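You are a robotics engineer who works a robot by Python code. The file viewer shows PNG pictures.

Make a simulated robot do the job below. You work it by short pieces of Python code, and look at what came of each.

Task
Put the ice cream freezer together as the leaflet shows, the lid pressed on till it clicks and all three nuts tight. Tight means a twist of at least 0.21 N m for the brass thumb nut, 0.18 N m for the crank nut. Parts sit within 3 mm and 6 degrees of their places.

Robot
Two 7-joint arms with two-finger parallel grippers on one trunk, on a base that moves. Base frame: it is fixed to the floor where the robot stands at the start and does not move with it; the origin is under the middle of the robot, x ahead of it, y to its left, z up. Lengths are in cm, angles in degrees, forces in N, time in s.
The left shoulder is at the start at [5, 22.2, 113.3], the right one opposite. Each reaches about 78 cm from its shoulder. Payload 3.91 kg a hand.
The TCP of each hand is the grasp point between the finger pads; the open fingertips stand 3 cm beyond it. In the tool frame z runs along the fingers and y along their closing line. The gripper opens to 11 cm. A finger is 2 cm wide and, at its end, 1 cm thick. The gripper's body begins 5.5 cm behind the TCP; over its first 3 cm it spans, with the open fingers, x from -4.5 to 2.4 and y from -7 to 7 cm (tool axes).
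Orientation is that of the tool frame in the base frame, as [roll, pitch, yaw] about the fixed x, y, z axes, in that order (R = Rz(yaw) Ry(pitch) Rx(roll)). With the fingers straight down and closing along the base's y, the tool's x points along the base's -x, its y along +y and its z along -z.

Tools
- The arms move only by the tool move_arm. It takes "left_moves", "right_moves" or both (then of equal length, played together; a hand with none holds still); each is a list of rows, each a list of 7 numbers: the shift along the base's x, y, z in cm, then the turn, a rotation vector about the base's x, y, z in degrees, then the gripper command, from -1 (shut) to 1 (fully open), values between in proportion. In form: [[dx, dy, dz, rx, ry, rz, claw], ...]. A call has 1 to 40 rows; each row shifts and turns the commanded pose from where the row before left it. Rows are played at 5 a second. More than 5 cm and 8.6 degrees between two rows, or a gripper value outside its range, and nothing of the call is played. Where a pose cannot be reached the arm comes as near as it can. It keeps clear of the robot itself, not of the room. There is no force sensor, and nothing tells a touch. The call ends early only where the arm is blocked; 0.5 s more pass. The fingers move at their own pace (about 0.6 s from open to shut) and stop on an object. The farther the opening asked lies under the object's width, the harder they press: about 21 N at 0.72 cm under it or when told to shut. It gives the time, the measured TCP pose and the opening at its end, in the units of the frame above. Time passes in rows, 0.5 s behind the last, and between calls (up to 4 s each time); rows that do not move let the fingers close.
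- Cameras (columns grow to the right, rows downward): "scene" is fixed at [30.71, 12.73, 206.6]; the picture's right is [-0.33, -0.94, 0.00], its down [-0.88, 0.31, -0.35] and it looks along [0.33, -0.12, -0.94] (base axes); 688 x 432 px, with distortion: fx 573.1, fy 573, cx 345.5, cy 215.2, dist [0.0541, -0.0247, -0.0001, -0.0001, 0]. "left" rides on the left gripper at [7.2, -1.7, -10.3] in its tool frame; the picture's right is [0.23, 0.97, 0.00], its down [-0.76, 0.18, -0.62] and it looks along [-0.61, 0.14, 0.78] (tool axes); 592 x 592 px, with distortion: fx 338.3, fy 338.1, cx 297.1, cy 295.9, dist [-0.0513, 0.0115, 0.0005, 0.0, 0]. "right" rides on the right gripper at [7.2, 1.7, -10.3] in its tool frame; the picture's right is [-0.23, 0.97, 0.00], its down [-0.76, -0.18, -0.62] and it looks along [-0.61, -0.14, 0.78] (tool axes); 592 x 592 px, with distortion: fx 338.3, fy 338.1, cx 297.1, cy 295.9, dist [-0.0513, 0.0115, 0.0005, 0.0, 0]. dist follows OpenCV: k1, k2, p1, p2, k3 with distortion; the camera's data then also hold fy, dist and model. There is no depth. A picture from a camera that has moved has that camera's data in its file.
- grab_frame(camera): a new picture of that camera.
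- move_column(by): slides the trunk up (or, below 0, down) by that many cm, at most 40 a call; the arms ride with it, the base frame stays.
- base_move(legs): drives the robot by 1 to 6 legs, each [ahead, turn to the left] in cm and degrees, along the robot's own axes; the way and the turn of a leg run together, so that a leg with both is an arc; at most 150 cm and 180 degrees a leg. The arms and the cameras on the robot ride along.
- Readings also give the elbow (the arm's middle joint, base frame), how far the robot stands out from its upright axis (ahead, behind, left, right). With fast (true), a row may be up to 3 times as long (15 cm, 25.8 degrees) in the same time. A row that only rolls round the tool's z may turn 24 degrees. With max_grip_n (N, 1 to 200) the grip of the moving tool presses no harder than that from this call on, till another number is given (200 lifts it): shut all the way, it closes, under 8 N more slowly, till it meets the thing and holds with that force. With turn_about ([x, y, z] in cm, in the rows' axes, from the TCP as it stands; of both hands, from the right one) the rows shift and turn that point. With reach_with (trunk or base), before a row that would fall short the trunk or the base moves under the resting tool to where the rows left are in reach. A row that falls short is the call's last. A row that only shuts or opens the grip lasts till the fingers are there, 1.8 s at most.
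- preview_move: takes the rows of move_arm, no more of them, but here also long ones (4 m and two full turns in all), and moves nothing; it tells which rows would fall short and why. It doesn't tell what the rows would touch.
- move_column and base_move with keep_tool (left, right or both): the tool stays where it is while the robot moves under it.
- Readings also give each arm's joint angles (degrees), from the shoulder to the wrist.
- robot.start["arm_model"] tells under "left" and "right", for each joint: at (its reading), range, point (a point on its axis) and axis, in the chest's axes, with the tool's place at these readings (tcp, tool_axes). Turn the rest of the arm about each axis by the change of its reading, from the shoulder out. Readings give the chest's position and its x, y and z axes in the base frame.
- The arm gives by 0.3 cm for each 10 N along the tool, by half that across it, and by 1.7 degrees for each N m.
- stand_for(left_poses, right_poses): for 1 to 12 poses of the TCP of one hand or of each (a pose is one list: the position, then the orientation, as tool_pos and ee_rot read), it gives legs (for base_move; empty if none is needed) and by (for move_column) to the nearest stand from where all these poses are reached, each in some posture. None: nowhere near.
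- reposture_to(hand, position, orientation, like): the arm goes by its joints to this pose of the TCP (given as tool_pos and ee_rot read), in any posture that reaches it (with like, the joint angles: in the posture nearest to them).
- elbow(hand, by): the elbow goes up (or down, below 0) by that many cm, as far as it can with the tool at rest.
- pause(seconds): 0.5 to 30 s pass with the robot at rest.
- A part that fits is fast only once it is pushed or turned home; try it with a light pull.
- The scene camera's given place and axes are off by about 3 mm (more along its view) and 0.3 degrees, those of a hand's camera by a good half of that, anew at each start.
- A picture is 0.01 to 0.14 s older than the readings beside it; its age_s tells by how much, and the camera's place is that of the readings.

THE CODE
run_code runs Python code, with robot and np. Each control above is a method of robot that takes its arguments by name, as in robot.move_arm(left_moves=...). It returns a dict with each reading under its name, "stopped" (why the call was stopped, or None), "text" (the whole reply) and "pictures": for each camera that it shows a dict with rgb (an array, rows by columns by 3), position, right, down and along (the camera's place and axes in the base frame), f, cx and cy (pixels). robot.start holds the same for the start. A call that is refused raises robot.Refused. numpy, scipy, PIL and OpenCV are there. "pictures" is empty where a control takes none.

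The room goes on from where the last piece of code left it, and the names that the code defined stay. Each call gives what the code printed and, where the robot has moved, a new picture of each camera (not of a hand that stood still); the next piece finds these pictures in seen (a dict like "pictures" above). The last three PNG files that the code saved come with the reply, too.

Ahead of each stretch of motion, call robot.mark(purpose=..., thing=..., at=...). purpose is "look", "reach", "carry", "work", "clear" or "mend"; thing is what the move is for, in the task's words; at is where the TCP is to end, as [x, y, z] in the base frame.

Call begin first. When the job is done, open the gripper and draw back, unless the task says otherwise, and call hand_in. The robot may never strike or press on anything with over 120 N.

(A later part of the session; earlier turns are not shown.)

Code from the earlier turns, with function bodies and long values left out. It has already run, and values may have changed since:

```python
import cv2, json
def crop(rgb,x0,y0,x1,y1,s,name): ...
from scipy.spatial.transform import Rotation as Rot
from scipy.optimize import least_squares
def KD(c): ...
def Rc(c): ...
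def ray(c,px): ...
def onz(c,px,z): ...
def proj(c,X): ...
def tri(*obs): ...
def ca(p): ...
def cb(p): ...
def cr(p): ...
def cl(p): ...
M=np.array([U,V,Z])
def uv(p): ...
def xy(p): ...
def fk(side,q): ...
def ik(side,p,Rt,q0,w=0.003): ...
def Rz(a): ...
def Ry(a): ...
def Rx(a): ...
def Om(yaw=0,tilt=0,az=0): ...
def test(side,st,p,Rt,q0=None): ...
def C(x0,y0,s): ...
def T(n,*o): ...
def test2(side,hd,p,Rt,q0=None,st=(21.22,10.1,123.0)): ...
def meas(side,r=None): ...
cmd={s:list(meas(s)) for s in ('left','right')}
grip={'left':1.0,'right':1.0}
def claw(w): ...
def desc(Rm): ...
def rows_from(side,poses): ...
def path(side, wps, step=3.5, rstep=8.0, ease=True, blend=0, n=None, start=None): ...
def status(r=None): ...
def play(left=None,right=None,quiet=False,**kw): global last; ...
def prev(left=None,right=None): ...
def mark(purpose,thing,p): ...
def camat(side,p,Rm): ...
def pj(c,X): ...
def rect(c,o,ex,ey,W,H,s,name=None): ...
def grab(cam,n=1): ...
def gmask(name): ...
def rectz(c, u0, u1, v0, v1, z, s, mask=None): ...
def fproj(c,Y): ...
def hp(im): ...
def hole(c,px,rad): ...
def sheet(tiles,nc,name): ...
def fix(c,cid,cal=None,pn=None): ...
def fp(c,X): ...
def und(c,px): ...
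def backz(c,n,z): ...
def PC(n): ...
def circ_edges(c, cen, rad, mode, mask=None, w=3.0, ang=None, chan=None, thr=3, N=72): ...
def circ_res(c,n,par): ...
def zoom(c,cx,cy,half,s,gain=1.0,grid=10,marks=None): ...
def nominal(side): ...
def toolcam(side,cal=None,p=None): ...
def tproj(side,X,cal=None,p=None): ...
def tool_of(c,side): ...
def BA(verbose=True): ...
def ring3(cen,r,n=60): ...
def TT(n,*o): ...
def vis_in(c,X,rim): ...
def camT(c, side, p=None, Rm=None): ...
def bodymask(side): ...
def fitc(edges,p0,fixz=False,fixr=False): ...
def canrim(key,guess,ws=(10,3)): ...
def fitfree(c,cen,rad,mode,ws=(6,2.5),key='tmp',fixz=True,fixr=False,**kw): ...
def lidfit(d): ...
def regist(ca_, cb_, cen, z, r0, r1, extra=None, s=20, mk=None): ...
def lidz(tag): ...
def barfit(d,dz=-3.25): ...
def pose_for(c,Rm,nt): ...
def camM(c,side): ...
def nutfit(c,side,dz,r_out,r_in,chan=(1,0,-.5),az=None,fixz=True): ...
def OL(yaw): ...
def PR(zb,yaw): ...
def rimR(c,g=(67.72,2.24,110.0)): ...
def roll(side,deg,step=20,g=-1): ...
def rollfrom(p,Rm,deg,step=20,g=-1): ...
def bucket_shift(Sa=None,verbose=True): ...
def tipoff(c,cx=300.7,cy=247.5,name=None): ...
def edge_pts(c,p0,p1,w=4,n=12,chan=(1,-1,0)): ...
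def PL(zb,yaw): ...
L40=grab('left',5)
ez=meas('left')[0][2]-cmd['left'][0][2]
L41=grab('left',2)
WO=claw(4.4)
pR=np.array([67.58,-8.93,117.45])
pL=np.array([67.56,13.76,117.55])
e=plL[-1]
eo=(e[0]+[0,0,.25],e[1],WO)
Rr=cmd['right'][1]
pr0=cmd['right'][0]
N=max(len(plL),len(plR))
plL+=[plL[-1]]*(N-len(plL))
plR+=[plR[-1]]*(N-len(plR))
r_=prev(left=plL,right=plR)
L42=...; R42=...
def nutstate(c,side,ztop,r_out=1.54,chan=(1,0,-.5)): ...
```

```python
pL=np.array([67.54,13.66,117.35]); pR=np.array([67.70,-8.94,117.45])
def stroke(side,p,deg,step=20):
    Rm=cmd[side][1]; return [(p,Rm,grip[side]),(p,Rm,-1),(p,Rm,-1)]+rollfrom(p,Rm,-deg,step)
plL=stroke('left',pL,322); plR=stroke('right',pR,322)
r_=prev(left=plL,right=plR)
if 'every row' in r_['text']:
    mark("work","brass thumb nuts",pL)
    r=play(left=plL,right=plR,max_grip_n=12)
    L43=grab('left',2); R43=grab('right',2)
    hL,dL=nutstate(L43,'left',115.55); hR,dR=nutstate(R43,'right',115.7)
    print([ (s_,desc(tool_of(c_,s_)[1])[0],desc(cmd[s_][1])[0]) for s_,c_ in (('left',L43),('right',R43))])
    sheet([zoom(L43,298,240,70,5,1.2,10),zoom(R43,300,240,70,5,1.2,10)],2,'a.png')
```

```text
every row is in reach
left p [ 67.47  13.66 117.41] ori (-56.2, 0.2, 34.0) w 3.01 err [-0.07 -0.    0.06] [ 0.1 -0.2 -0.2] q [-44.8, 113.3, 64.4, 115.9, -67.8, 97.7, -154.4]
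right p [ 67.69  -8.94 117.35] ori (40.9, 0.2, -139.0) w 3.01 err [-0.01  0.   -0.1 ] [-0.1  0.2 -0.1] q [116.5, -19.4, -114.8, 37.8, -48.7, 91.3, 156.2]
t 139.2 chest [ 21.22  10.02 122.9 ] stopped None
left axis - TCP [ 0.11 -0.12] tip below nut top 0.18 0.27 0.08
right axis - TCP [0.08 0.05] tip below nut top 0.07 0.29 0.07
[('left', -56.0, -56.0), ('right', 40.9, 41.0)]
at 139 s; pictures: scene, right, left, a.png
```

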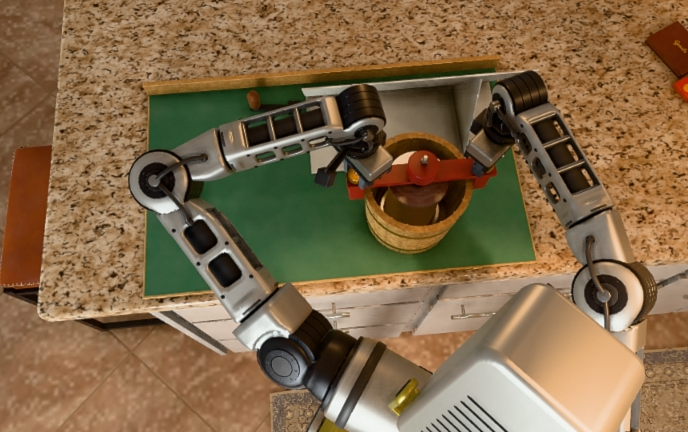

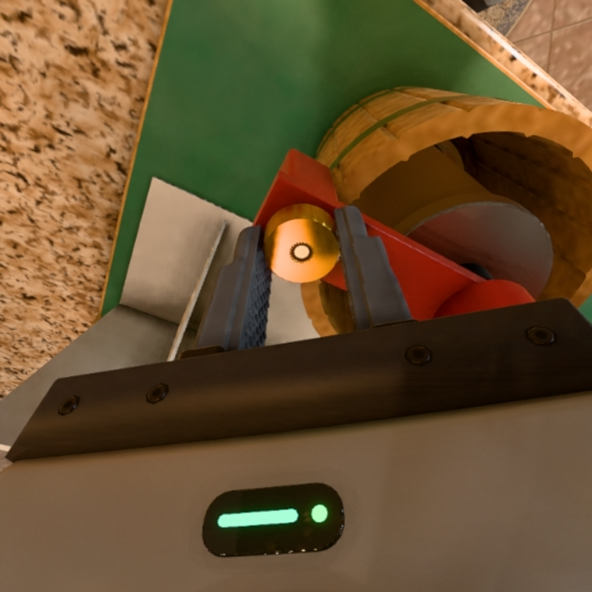

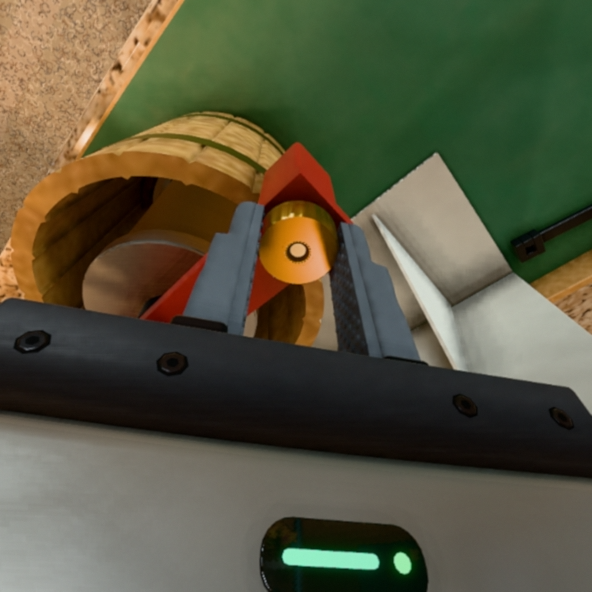

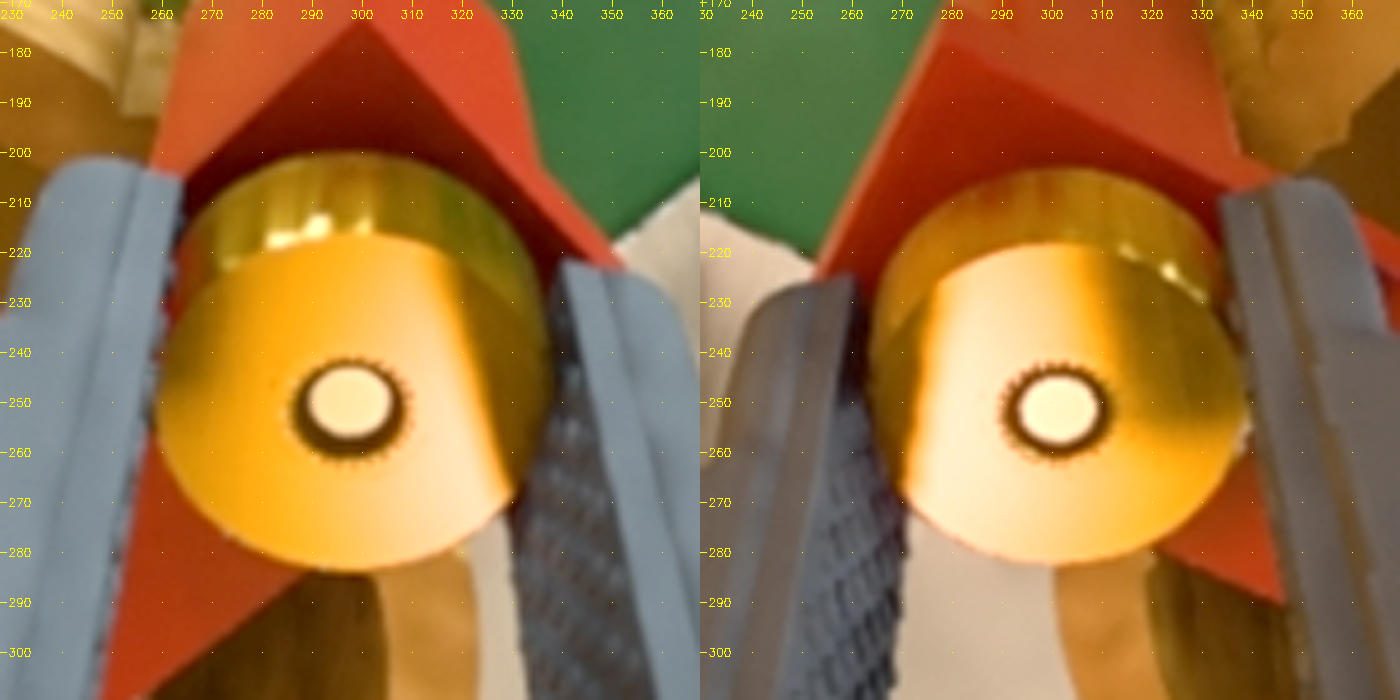

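```python
def cycle(side,p,back,fwd,step=20.2):
    p0,Rm=cmd[side]; Rb=Rz(back)@Rm
    return [(p0,Rm,WO),(p,Rm,WO)]+rollfrom(p,Rm,back,23.1,WO)+[(p,Rb,-1)]+rollfrom(p,Rb,-fwd,step)
def yawerr(c,side): return round(float(Rot.from_matrix(tool_of(c,side)[1]@cmd[side][1].T).as_rotvec(degrees=True)[2]),2), round(float(Rot.from_matrix(meas(side)[1]@cmd[side][1].T).as_rotvec(degrees=True)[2]),2)
print(yawerr(L43,'left'),yawerr(R43,'right'))
pL=np.array([67.55,13.64,117.3]); pR=np.array([67.70,-8.93,117.42])
plL=cycle('left',pL,322,322); plR=cycle('right',pR,322,322)
r_=prev(left=plL,right=plR)
if 'every row' in r_['text']:
    mark("work","brass thumb nuts",pL)
    r=play(left=plL,right=plR,max_grip_n=12)
    L44=grab('left',2); R44=grab('right',2)
    hL,dL=nutstate(L44,'left',115.45); hR,dR=nutstate(R44,'right',115.6)
    print(yawerr(L44,'left'),yawerr(R44,'right'))
    sheet([zoom(L44,298,240,70,5,1.0,10),zoom(R44,300,240,70,5,1.0,10)],2,'a.png')
```

```text
(0.04, -0.2) (-0.1, -0.1)
every row is in reach
left p [ 67.52  13.6  117.29] ori (-56.2, 0.3, 105.0) w 3.01 err [-0.03 -0.04 -0.01] [ 0.3  0.1 -0.2] q [-43.6, 113.9, 62.6, 115.7, -67.4, 97.0, -154.8]
right p [ 67.59  -8.88 117.34] ori (40.9, 0.3, -139.0) w 3.01 err [-0.11  0.05 -0.08] [-0.2  0.2 -0.1] q [116.7, -19.1, -114.8, 38.5, -48.6, 91.1, 156.5]
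t 147.7 chest [ 21.25  10.   122.95] stopped None
left axis - TCP [ 0.04 -0.02] tip below nut top 0.08 0.42 0.13
right axis - TCP [0.15 0.1 ] tip below nut top 0.0 0.28 0.1
(-0.06, -0.2) (-0.16, -0.1)
at 148 s; pictures: scene, a.png
```

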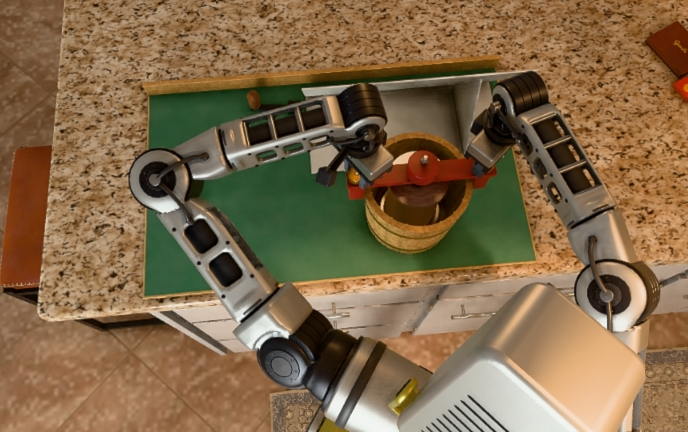

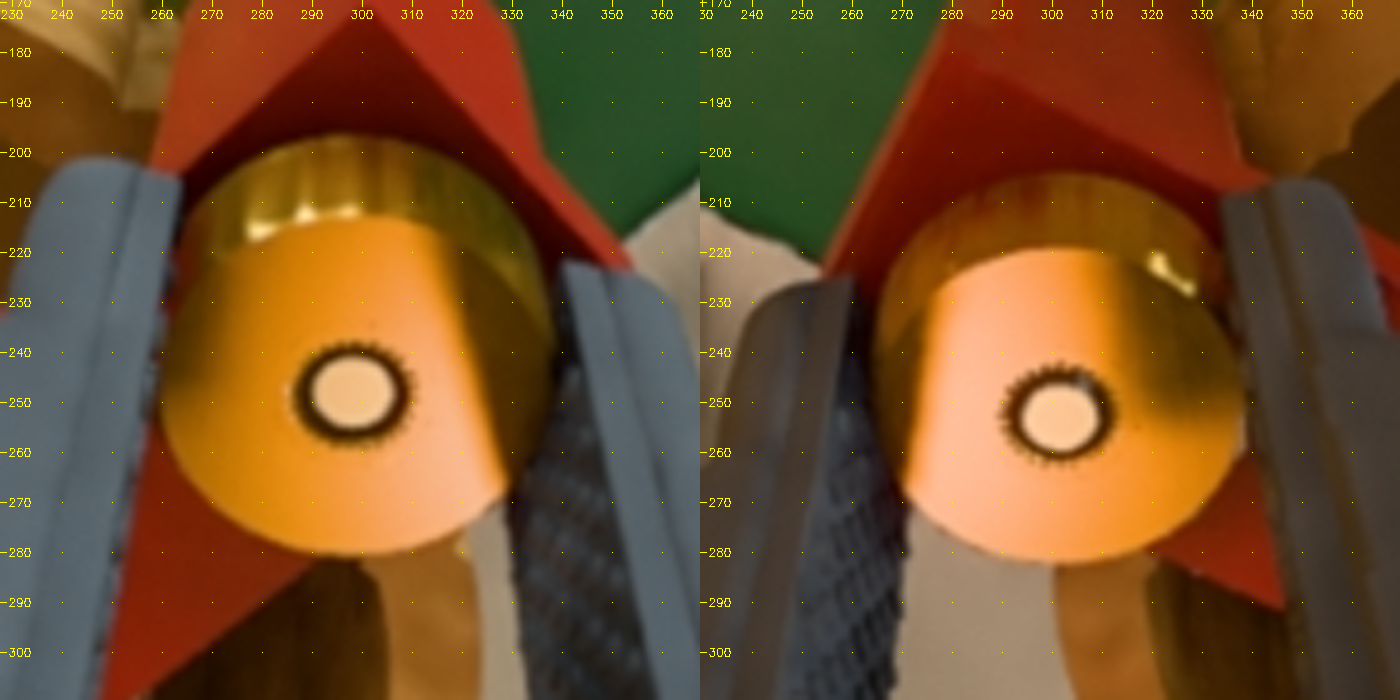

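```python
def height_of(c,side,h,px_top,px_bot,r=1.55):
    d=camT(c,side); X=backz(d,und(d,[px_top]),h[2])[0]; o=uv(d['position']); dd=und(d,[px_bot])@np.array([d['right'],d['down'],d['along']])@M.T; dd=dd[0]
    t=np.hypot(*(X-o)[:2])/np.hypot(*dd[:2]); return X[2]-(o[2]+t*dd[2])
print('nut height',height_of(L44,'left',hL,(298,212.3),(298,196.3)),height_of(R44,'right',hR,(301,219),(301,204.2)))
for c_,s_,h in ((L44,'left',hL),(R44,'right',hR)):
    pass
sheet([zoom(R43,301,250,20,17,1.0,5),zoom(R44,301,250,20,17,1.0,5),zoom(L43,298,250,20,17,1.0,5),zoom(L44,298,250,20,17,1.0,5)],2,'a.png')
```

```text
nut height 1.4958345621621305 1.3901214960380486
at 148 s; pictures: a.png
```

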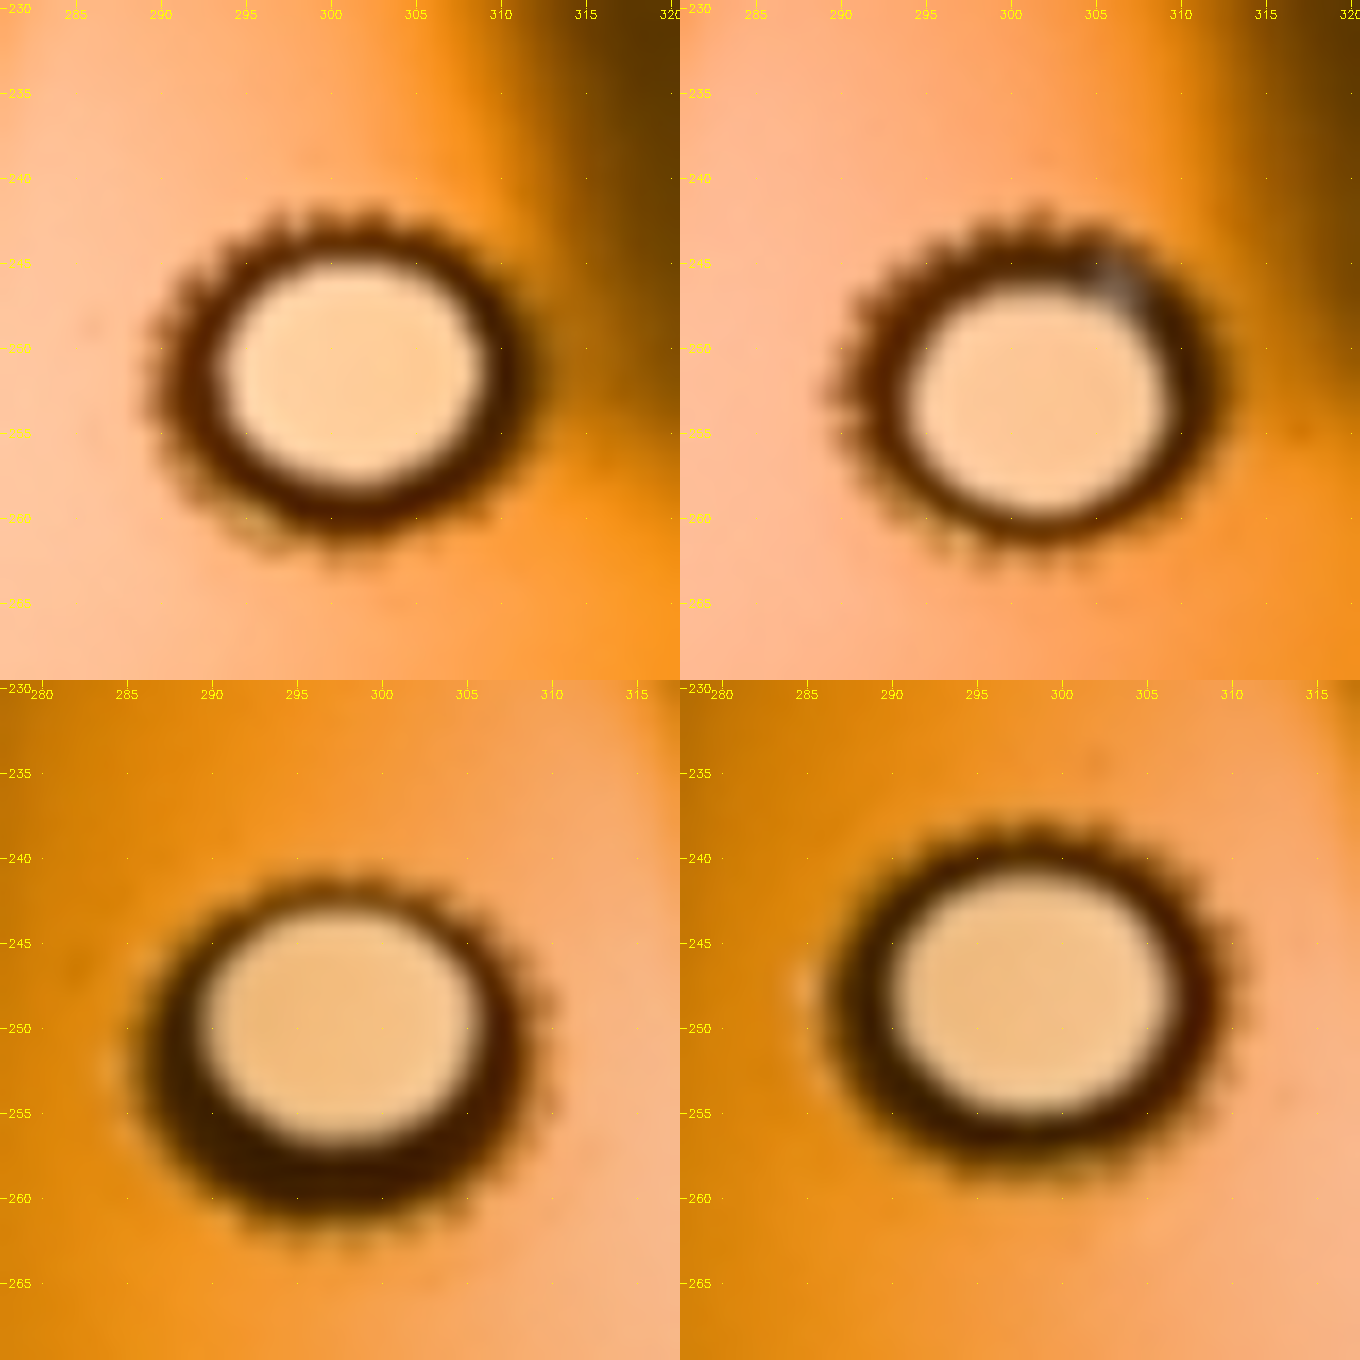

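```python
pL=np.array([67.56,13.63,117.25]); pR=np.array([67.71,-8.92,117.42])
mark("work","brass thumb nuts",pL)
r=play(left=cycle('left',pL,322,200),right=cycle('right',pR,322,200),max_grip_n=12)
L45=grab('left',2); R45=grab('right',2)
print(yawerr(L45,'left'),yawerr(R45,'right'))
sheet([zoom(L45,298,240,50,7,1.0,10),zoom(R45,300,240,50,7,1.0,10)],2,'a.png')
```

```text
left p [ 67.44  13.74 117.38] ori (65.7, 0.3, 47.0) w 3.01 err [-0.12  0.11  0.13] [ 0.2 -0.2 -0.3] q [-36.5, 115.2, 54.0, 116.1, -65.9, 94.0, -34.2]
right p [ 67.58  -8.88 117.38] ori (162.6, 0.3, -152.0) w 3.01 err [-0.13  0.04 -0.04] [-0.1  0.3 -0.4] q [111.9, -17.6, -102.4, 38.4, -62.3, 95.2, 37.3]
t 155.2 chest [ 21.22  10.1  123.02] stopped None
(-0.29, -0.3) (-0.27, -0.4)
at 155 s; pictures: scene, right, left, a.png
```

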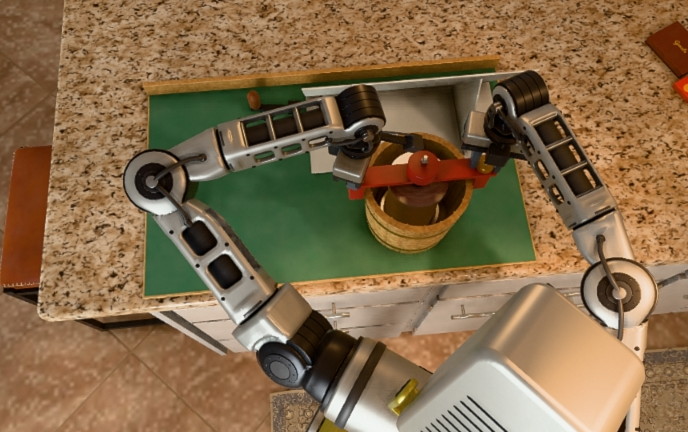

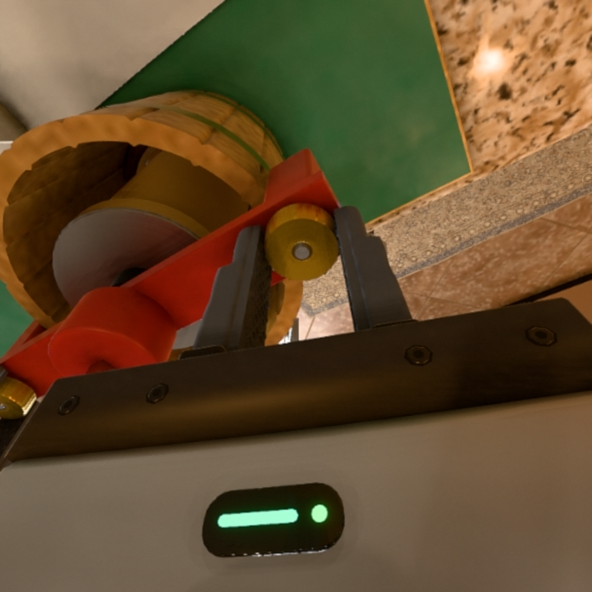

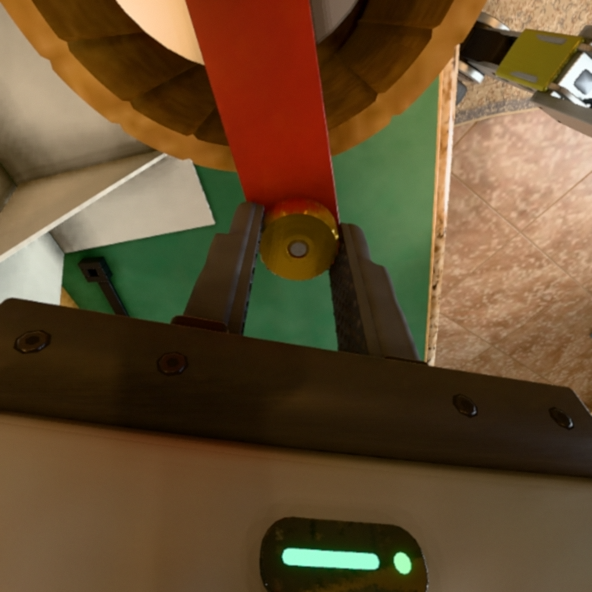

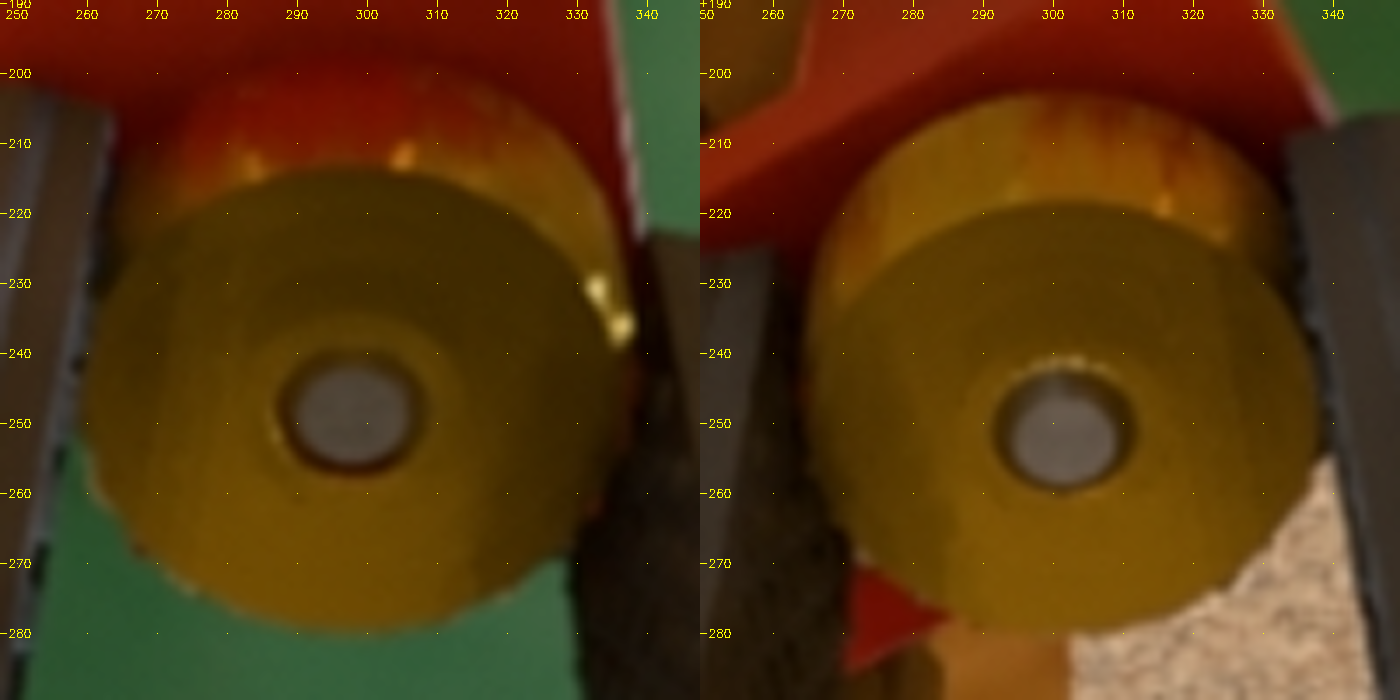

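```python
r=play(left=roll('left',-128,18.5),right=roll('right',-128,18.5),max_grip_n=12)
L46=grab('left',2); R46=grab('right',2)
print(yawerr(L46,'left'),yawerr(R46,'right'))
sheet([zoom(L44,298,240,50,7,1.0,10),zoom(R44,300,240,50,7,1.0,10),zoom(L46,298,240,50,7,1.0,10),zoom(R46,300,240,50,7,1.0,10)],2,'a.png')
```

```text
left p [ 67.52  13.5  117.19] ori (-62.1, 0.2, 28.0) w 3.01 err [-0.04 -0.13 -0.06] [ 0.1 -0.2 -0.1] q [-44.9, 113.3, 64.1, 116.2, -68.1, 97.3, -160.3]
right p [ 67.6   -8.89 117.34] ori (34.6, 0.1, -100.0) w 3.01 err [-0.11  0.03 -0.08] [-0.1  0.  -0.4] q [116.8, -19.1, -115.3, 38.6, -48.2, 90.8, 162.5]
t 157.0 chest [ 21.27  10.19 123.02] stopped None
(-0.12, -0.1) (-0.24, -0.4)
at 157 s; pictures: scene, right, left, a.png
```

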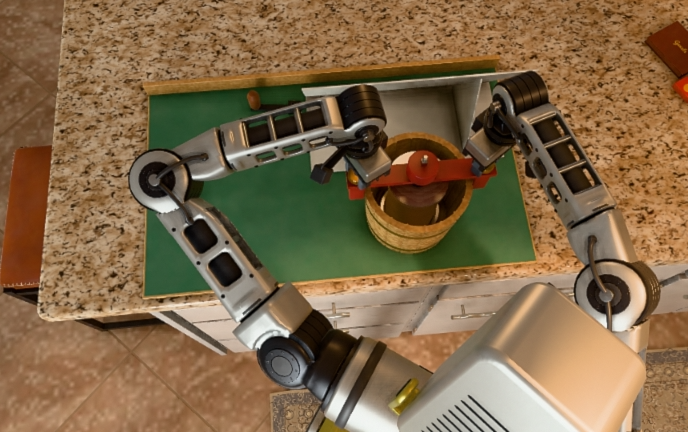

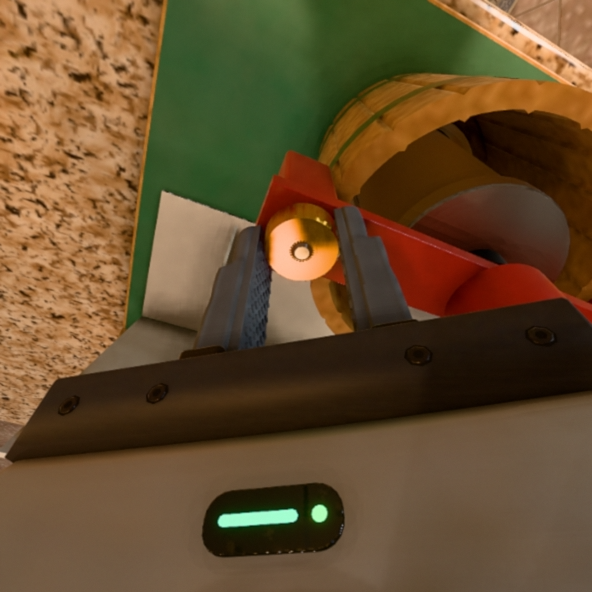

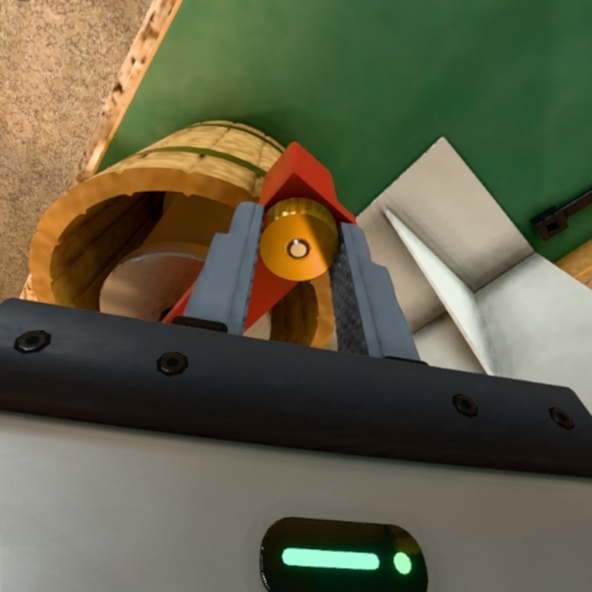

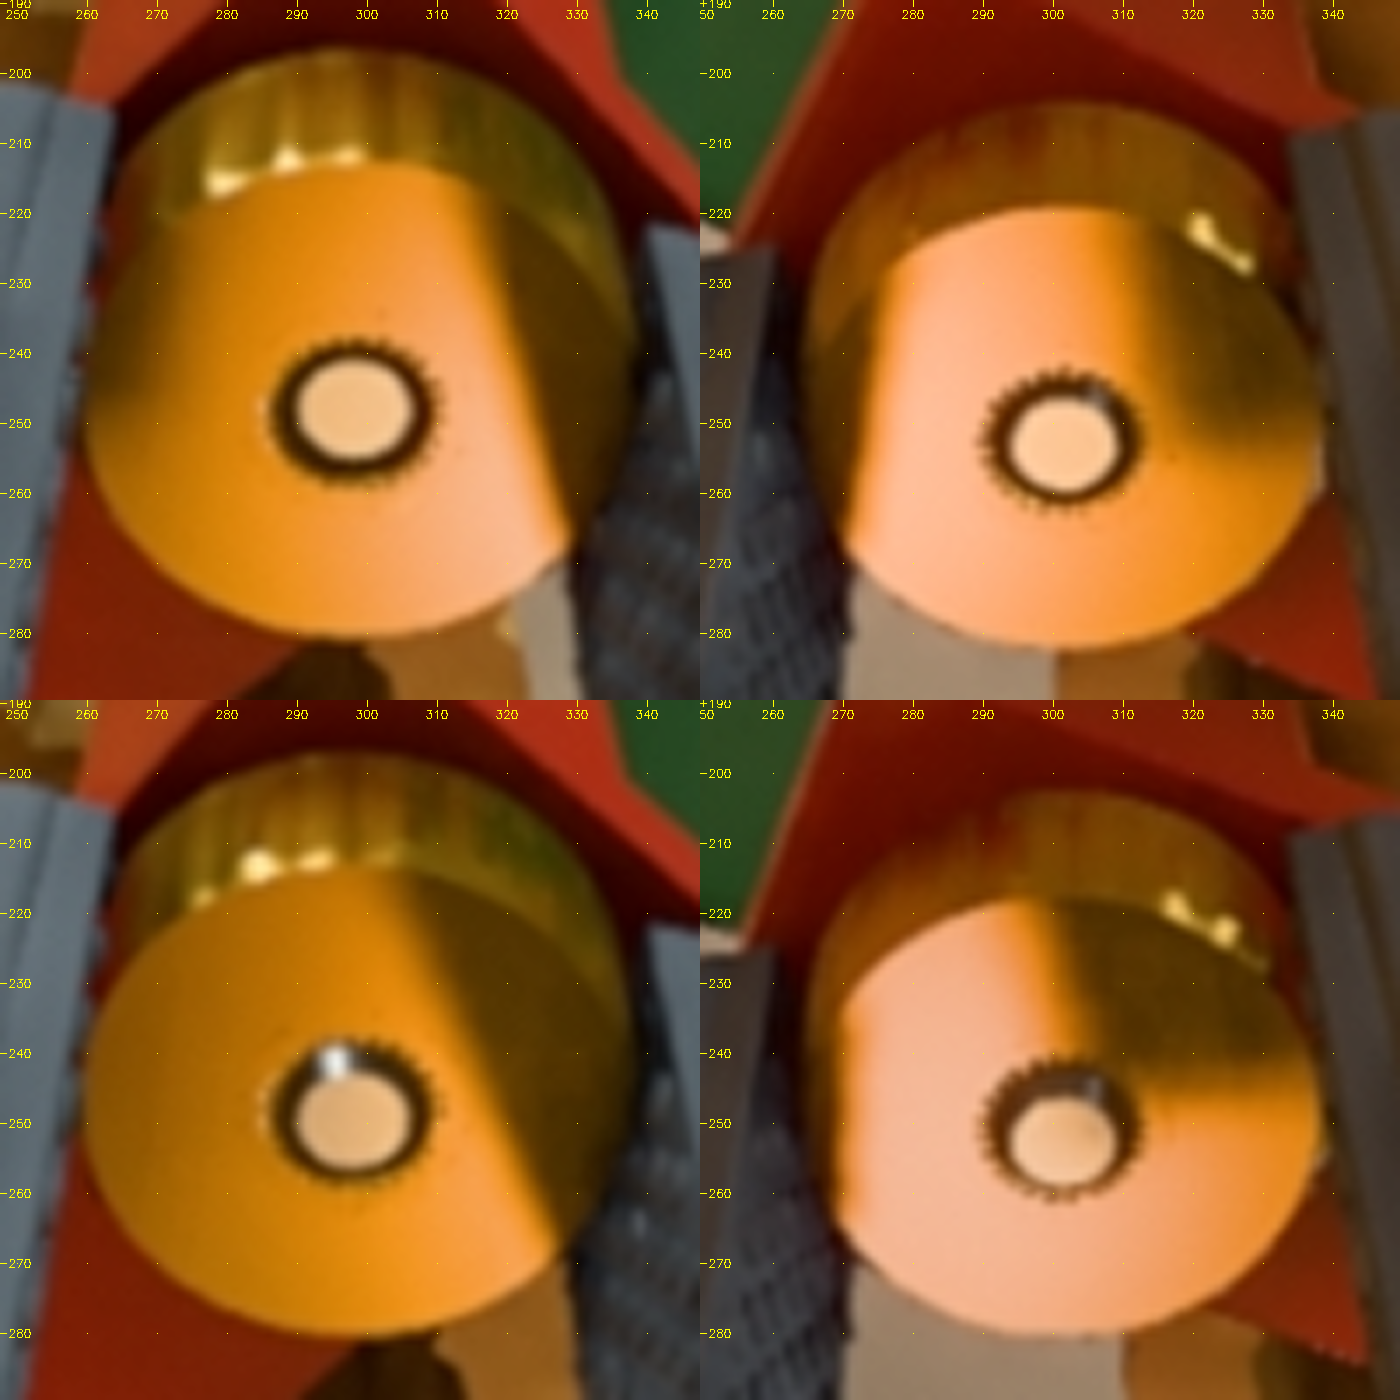

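```python
pL=np.array([67.55,13.62,117.22]); pR=np.array([67.69,-8.91,117.40])
mark("work","brass thumb nuts",pL)
r=play(left=cycle('left',pL,328,160),right=cycle('right',pR,328,160),max_grip_n=12)
L47=grab('left',2); R47=grab('right',2)
print(yawerr(L47,'left'),yawerr(R47,'right'))
sheet([zoom(L47,298,240,50,7,1.0,10),zoom(R47,300,240,50,7,1.0,10)],2,'a.png')
```

```text
left p [ 67.36  13.87 117.35] ori (105.6, 0.7, 114.0) w 3.01 err [-0.19  0.25  0.13] [ 0.6  0.3 -0.4] q [-33.8, 116.4, 50.6, 115.8, -64.4, 92.9, 4.9]
right p [ 67.69  -8.79 117.26] ori (-157.2, 0.2, 23.0) w 3.1 err [-0.    0.12 -0.14] [ 0.1 -0.2 -0.2] q [110.6, -17.6, -99.4, 37.8, -65.6, 96.0, -2.7]
t 164.1 chest [ 21.29  10.27 123.02] stopped None
(-0.33, -0.4) (-0.05, -0.2)
at 164 s; pictures: scene, right, left, a.png
```

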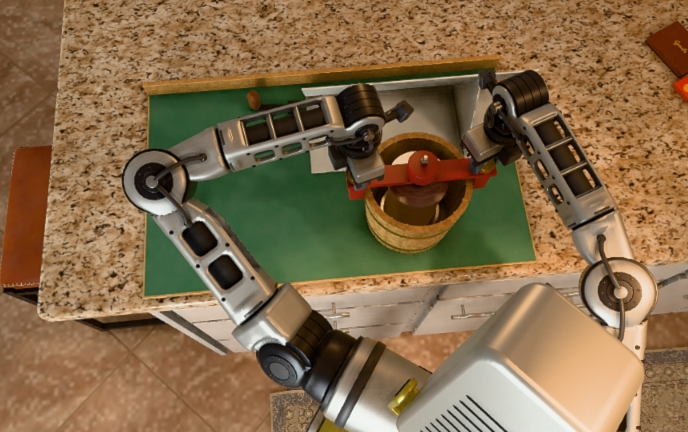

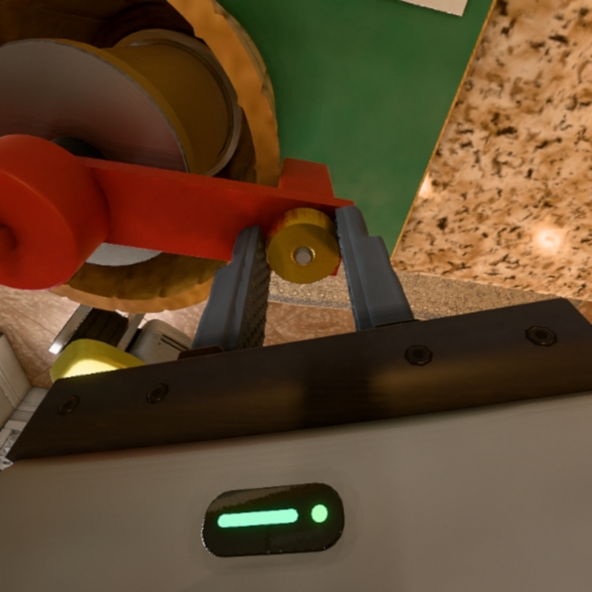

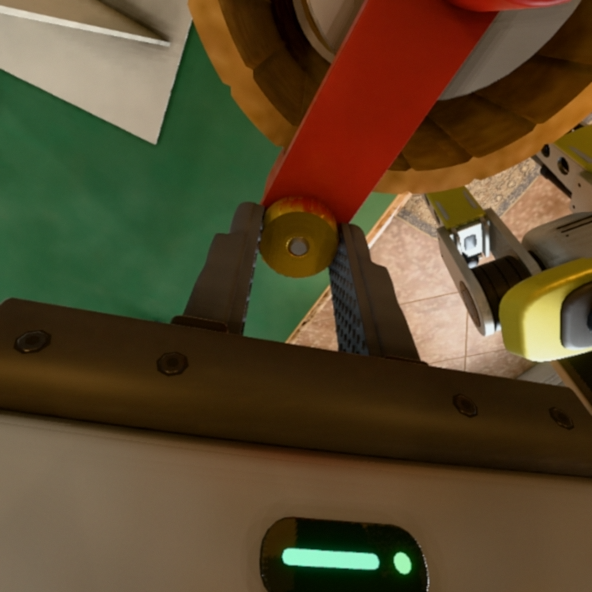

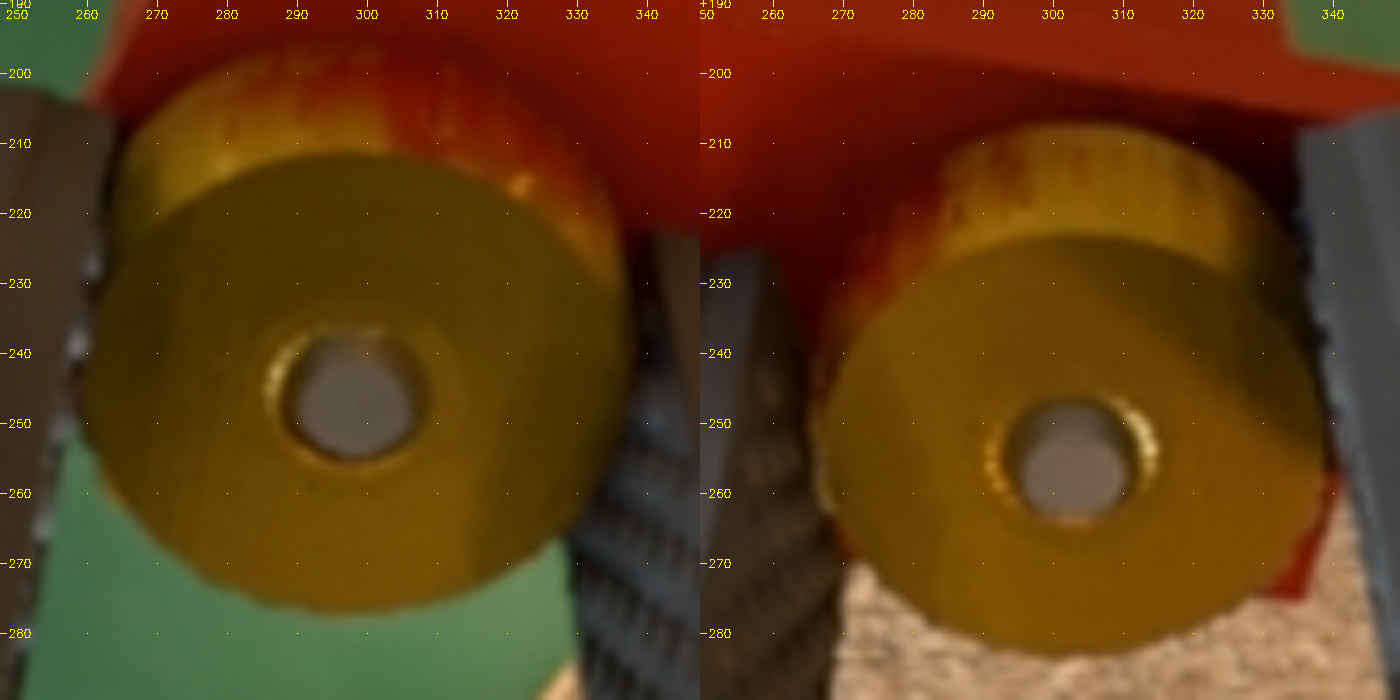

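```python
plL=roll('left',-120,15); plR=roll('right',-40,5)
r=play(left=plL,right=plR,max_grip_n=200)
L48=grab('left',2); R48=grab('right',2)
print(yawerr(L48,'left'),yawerr(R48,'right'))
sheet([zoom(L48,298,240,50,7,1.0,10),zoom(R48,300,240,50,7,1.0,10)],2,'a.png')
```

```text
left p [ 67.71  13.54 117.31] ori (-14.0, 0.3, 31.0) w 2.98 err [ 0.16 -0.08  0.09] [ 0.1 -0.2  0. ] q [-41.6, 113.9, 60.2, 116.1, -67.3, 96.1, -112.9]
right p [ 67.55  -8.88 117.39] ori (163.1, 0.3, -88.0) w 3.12 err [-0.14  0.03 -0.01] [-0.3 -0.   0.1] q [111.7, -17.5, -101.8, 38.5, -63.2, 95.2, 37.0]
t 166.2 chest [ 21.33  10.12 122.97] stopped None
(0.02, 0.0) (0.03, 0.1)
at 166 s; pictures: scene, right, left, a.png
```

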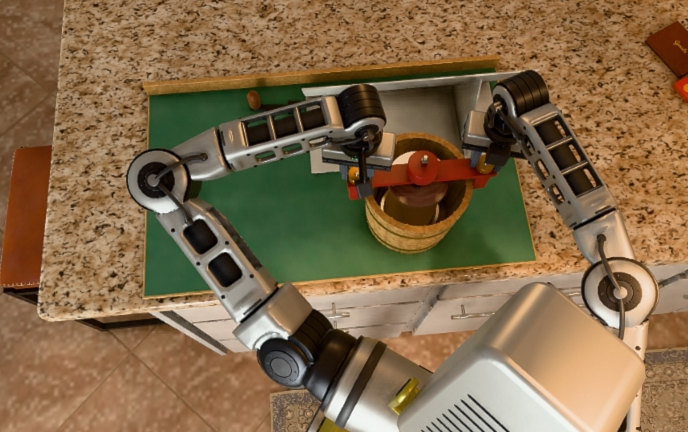

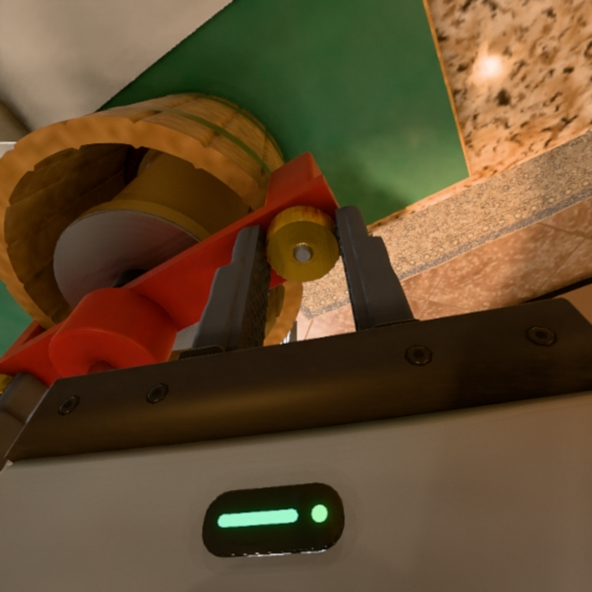

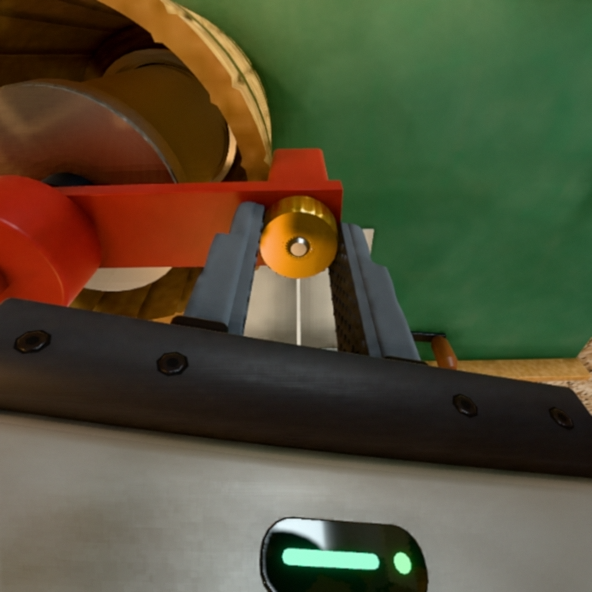

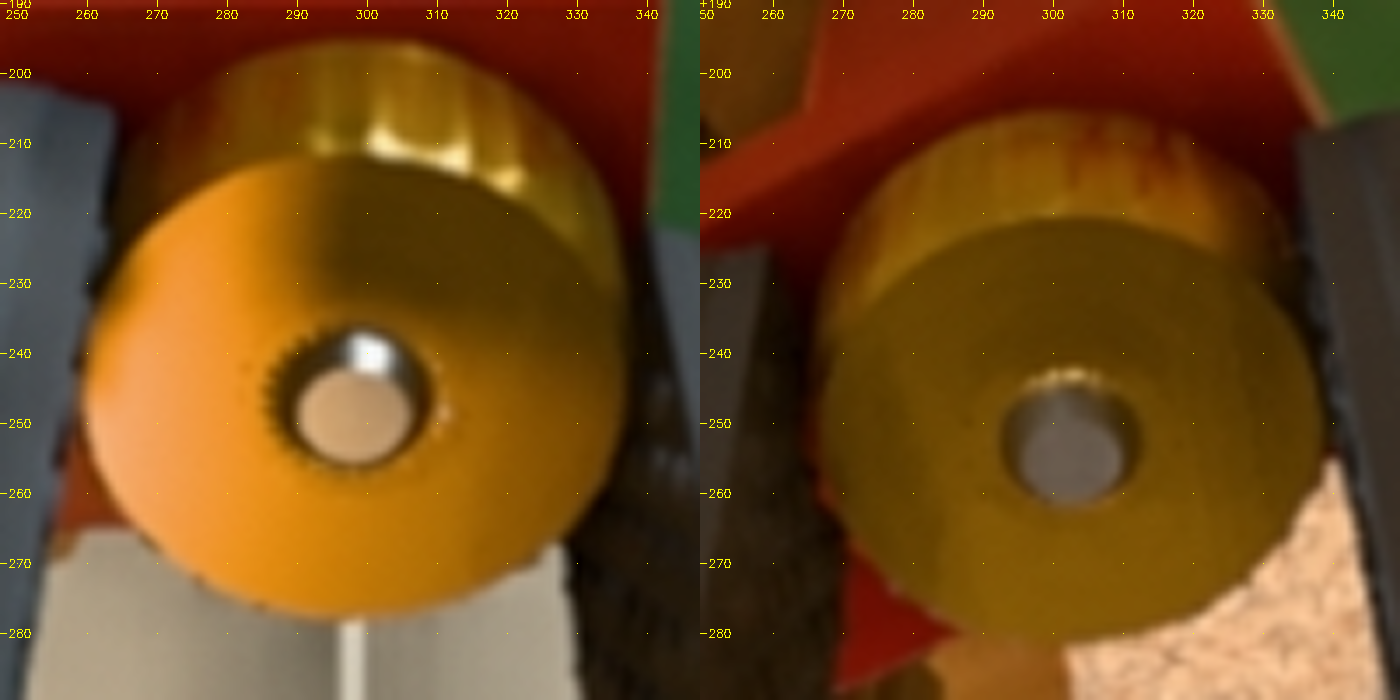

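```python
def posediff(ca_,cb_,side,regions):
    # small rigid motion of the camera between two pictures of the same commanded pose; regions: (polygon, plane z)
    da=camT(ca_,side); pts=[];Xs=[]
    ga=cv2.cvtColor(ca_['rgb'],cv2.COLOR_RGB2GRAY); gb=cv2.cvtColor(cb_['rgb'],cv2.COLOR_RGB2GRAY)
    for poly,z in regions:
        m=np.zeros_like(ga); cv2.fillPoly(m,[np.array(poly,np.int32)],255)
        p0=cv2.goodFeaturesToTrack(ga,150,.02,6,mask=m)
        p1,st_,_=cv2.calcOpticalFlowPyrLK(ga,gb,p0,None,winSize=(17,17),maxLevel=2)
        ok=st_[:,0]>0; pts.append(p1[ok,0]); Xs.append(backz(da,und(da,p0[ok,0]),z))
    pts=np.vstack(pts);Xs=np.vstack(Xs); o=uv(da['position']); R0_=np.array([da['right'],da['down'],da['along']])@M.T
    def f(x):
        Rw=Rot.from_rotvec(np.radians(x[:3])).as_matrix()
        return (fproj(da,(Xs-o-x[3:])@Rw@R0_.T)-pts).ravel()
    r_=least_squares(f,np.zeros(6),loss='soft_l1',f_scale=.2); sd=np.sqrt(np.diag(np.linalg.inv(r_.jac.T@r_.jac)))*.2
    print('rot',r_.x[:3],'shift',r_.x[3:],'n',len(pts),'med',np.median(abs(r_.fun)).round(2),'sd',sd[:3]); return r_.x
x=posediff(R45,R48,'right',[([(445,10),(585,10),(585,110),(478,160)],91.7),([(400,235),(585,150),(585,185),(405,270)],0),([(5,180),(100,125),(230,160),(60,230),(10,300)],109.97)])
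print('twist held ~',x[2]/1.7,'N m')
```

```text
rot [ 1.26 -2.16 -0.45] shift [-0.74 -1.11  0.82] n 268 med 1.74 sd [0.05 0.06 0.04]
twist held ~ -0.26750368026707155 N m
at 166 s; pictures: none, as the robot has not moved
```

```python
def posediff(ca_,cb_,side,regions,show=None):
    da=camT(ca_,side); pts=[];Xs=[];P0=[]
    def g_(c):
        g=cv2.cvtColor(c['rgb'],cv2.COLOR_RGB2GRAY).astype(np.float32); g=np.log(g+10); g=cv2.GaussianBlur(g,(0,0),.8)-cv2.GaussianBlur(g,(0,0),5); return np.clip(128+g*300,0,255).astype(np.uint8)
    ga,gb=g_(ca_),g_(cb_)
    for poly,z in regions:
        m=np.zeros_like(ga); cv2.fillPoly(m,[np.array(poly,np.int32)],255)
        p0=cv2.goodFeaturesToTrack(ga,120,.05,6,mask=m)
        p1,st_,_=cv2.calcOpticalFlowPyrLK(ga,gb,p0,None,winSize=(17,17),maxLevel=2); p2_,_,_=cv2.calcOpticalFlowPyrLK(gb,ga,p1,None,winSize=(17,17),maxLevel=2)
        ok=(st_[:,0]>0)&(np.linalg.norm(p2_-p0,axis=2)[:,0]<.15); pts.append(p1[ok,0]); P0.append(p0[ok,0]); Xs.append(backz(da,und(da,p0[ok,0]),z))
        print('region z',z,ok.sum(),'flow',np.median(p1[ok,0]-p0[ok,0],axis=0))
    pts=np.vstack(pts);Xs=np.vstack(Xs); o=uv(da['position']); R0_=np.array([da['right'],da['down'],da['along']])@M.T
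    def f(x):
        Rw=Rot.from_rotvec(np.radians(x[:3])).as_matrix()
        return np.r_[(fproj(da,(Xs-o-x[3:])@Rw@R0_.T)-pts).ravel(),x[3:]/.2*.2,x[:2]/.3*.2]
    r_=least_squares(f,np.zeros(6)+1e-3,loss='soft_l1',f_scale=.2,x_scale=.1); sd=np.sqrt(np.diag(np.linalg.inv(r_.jac.T@r_.jac)))*.2
    print('rot',r_.x[:3],'shift',r_.x[3:],'n',len(pts),'med',np.median(abs(r_.fun)).round(2),'sd',sd[:3]); return r_.x
x=posediff(R45,R48,'right',[([(448,14),(578,14),(578,105),(482,155)],91.7),([(400,232),(578,152),(578,180),(408,262)],0)])
print('twist held ~',x[2]/1.7,'N m')
```

```text
region z 91.7 87 flow [-1.38  6.42]
region z 0 85 flow [-1.74  4.5 ]
rot [-0.16 -0.4   0.53] shift [0.1  0.04 0.09] n 172 med 0.04 sd [0.01 0.01 0.02]
twist held ~ 0.31138190112621245 N m
at 166 s; pictures: none, as the robot has not moved
```

```python
mark("work","brass thumb nut",cmd['left'][0])
r=play(left=roll('left',-48,7),max_grip_n=200)
L49=grab('left',2); print(yawerr(L49,'left'))
x=posediff(L46,L49,'left',[([(8,8),(160,8),(75,160),(8,270)],0),([(365,215),(440,130),(540,255),(590,290),(590,375),(430,345),(385,260)],93.9),([(178,5),(196,5),(95,170),(80,170)],91.7)])
print('twist ~',x[2]/1.7)
sheet([zoom(L46,298,240,50,7,1.0,10),zoom(L49,298,240,50,7,1.0,10)],2,'a.png')
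```

```text
left p [ 67.52  13.58 117.2 ] ori (-62.1, 0.3, 73.0) w 2.98 err [-0.03 -0.04 -0.02] [ 0.3 -0.1 -0.1] q [-44.2, 113.7, 63.5, 115.8, -67.6, 97.4, -160.5]
right p [ 67.54  -8.87 117.39] ori (162.8, 0.2, -44.0) w 3.12 err [-0.15  0.04 -0.01] [-0.2 -0.2 -0.2] q [111.9, -17.6, -101.8, 38.2, -63.1, 95.3, 37.1]
t 168.0 chest [ 21.37  10.08 122.77] stopped None
(-0.11, -0.1)
region z 0 119 flow [-0.12 -0.01]
region z 93.9 15 flow [-0.88  1.65]
region z 91.7 5 flow [-0.41 -0.2 ]
rot [0.17 0.14 0.32] shift [ 0.01 -0.08  0.03] n 139 med 0.04 sd [0.01 0.01 0.01]
twist ~ 0.1874178338824713
at 168 s; pictures: scene, left, a.png
```

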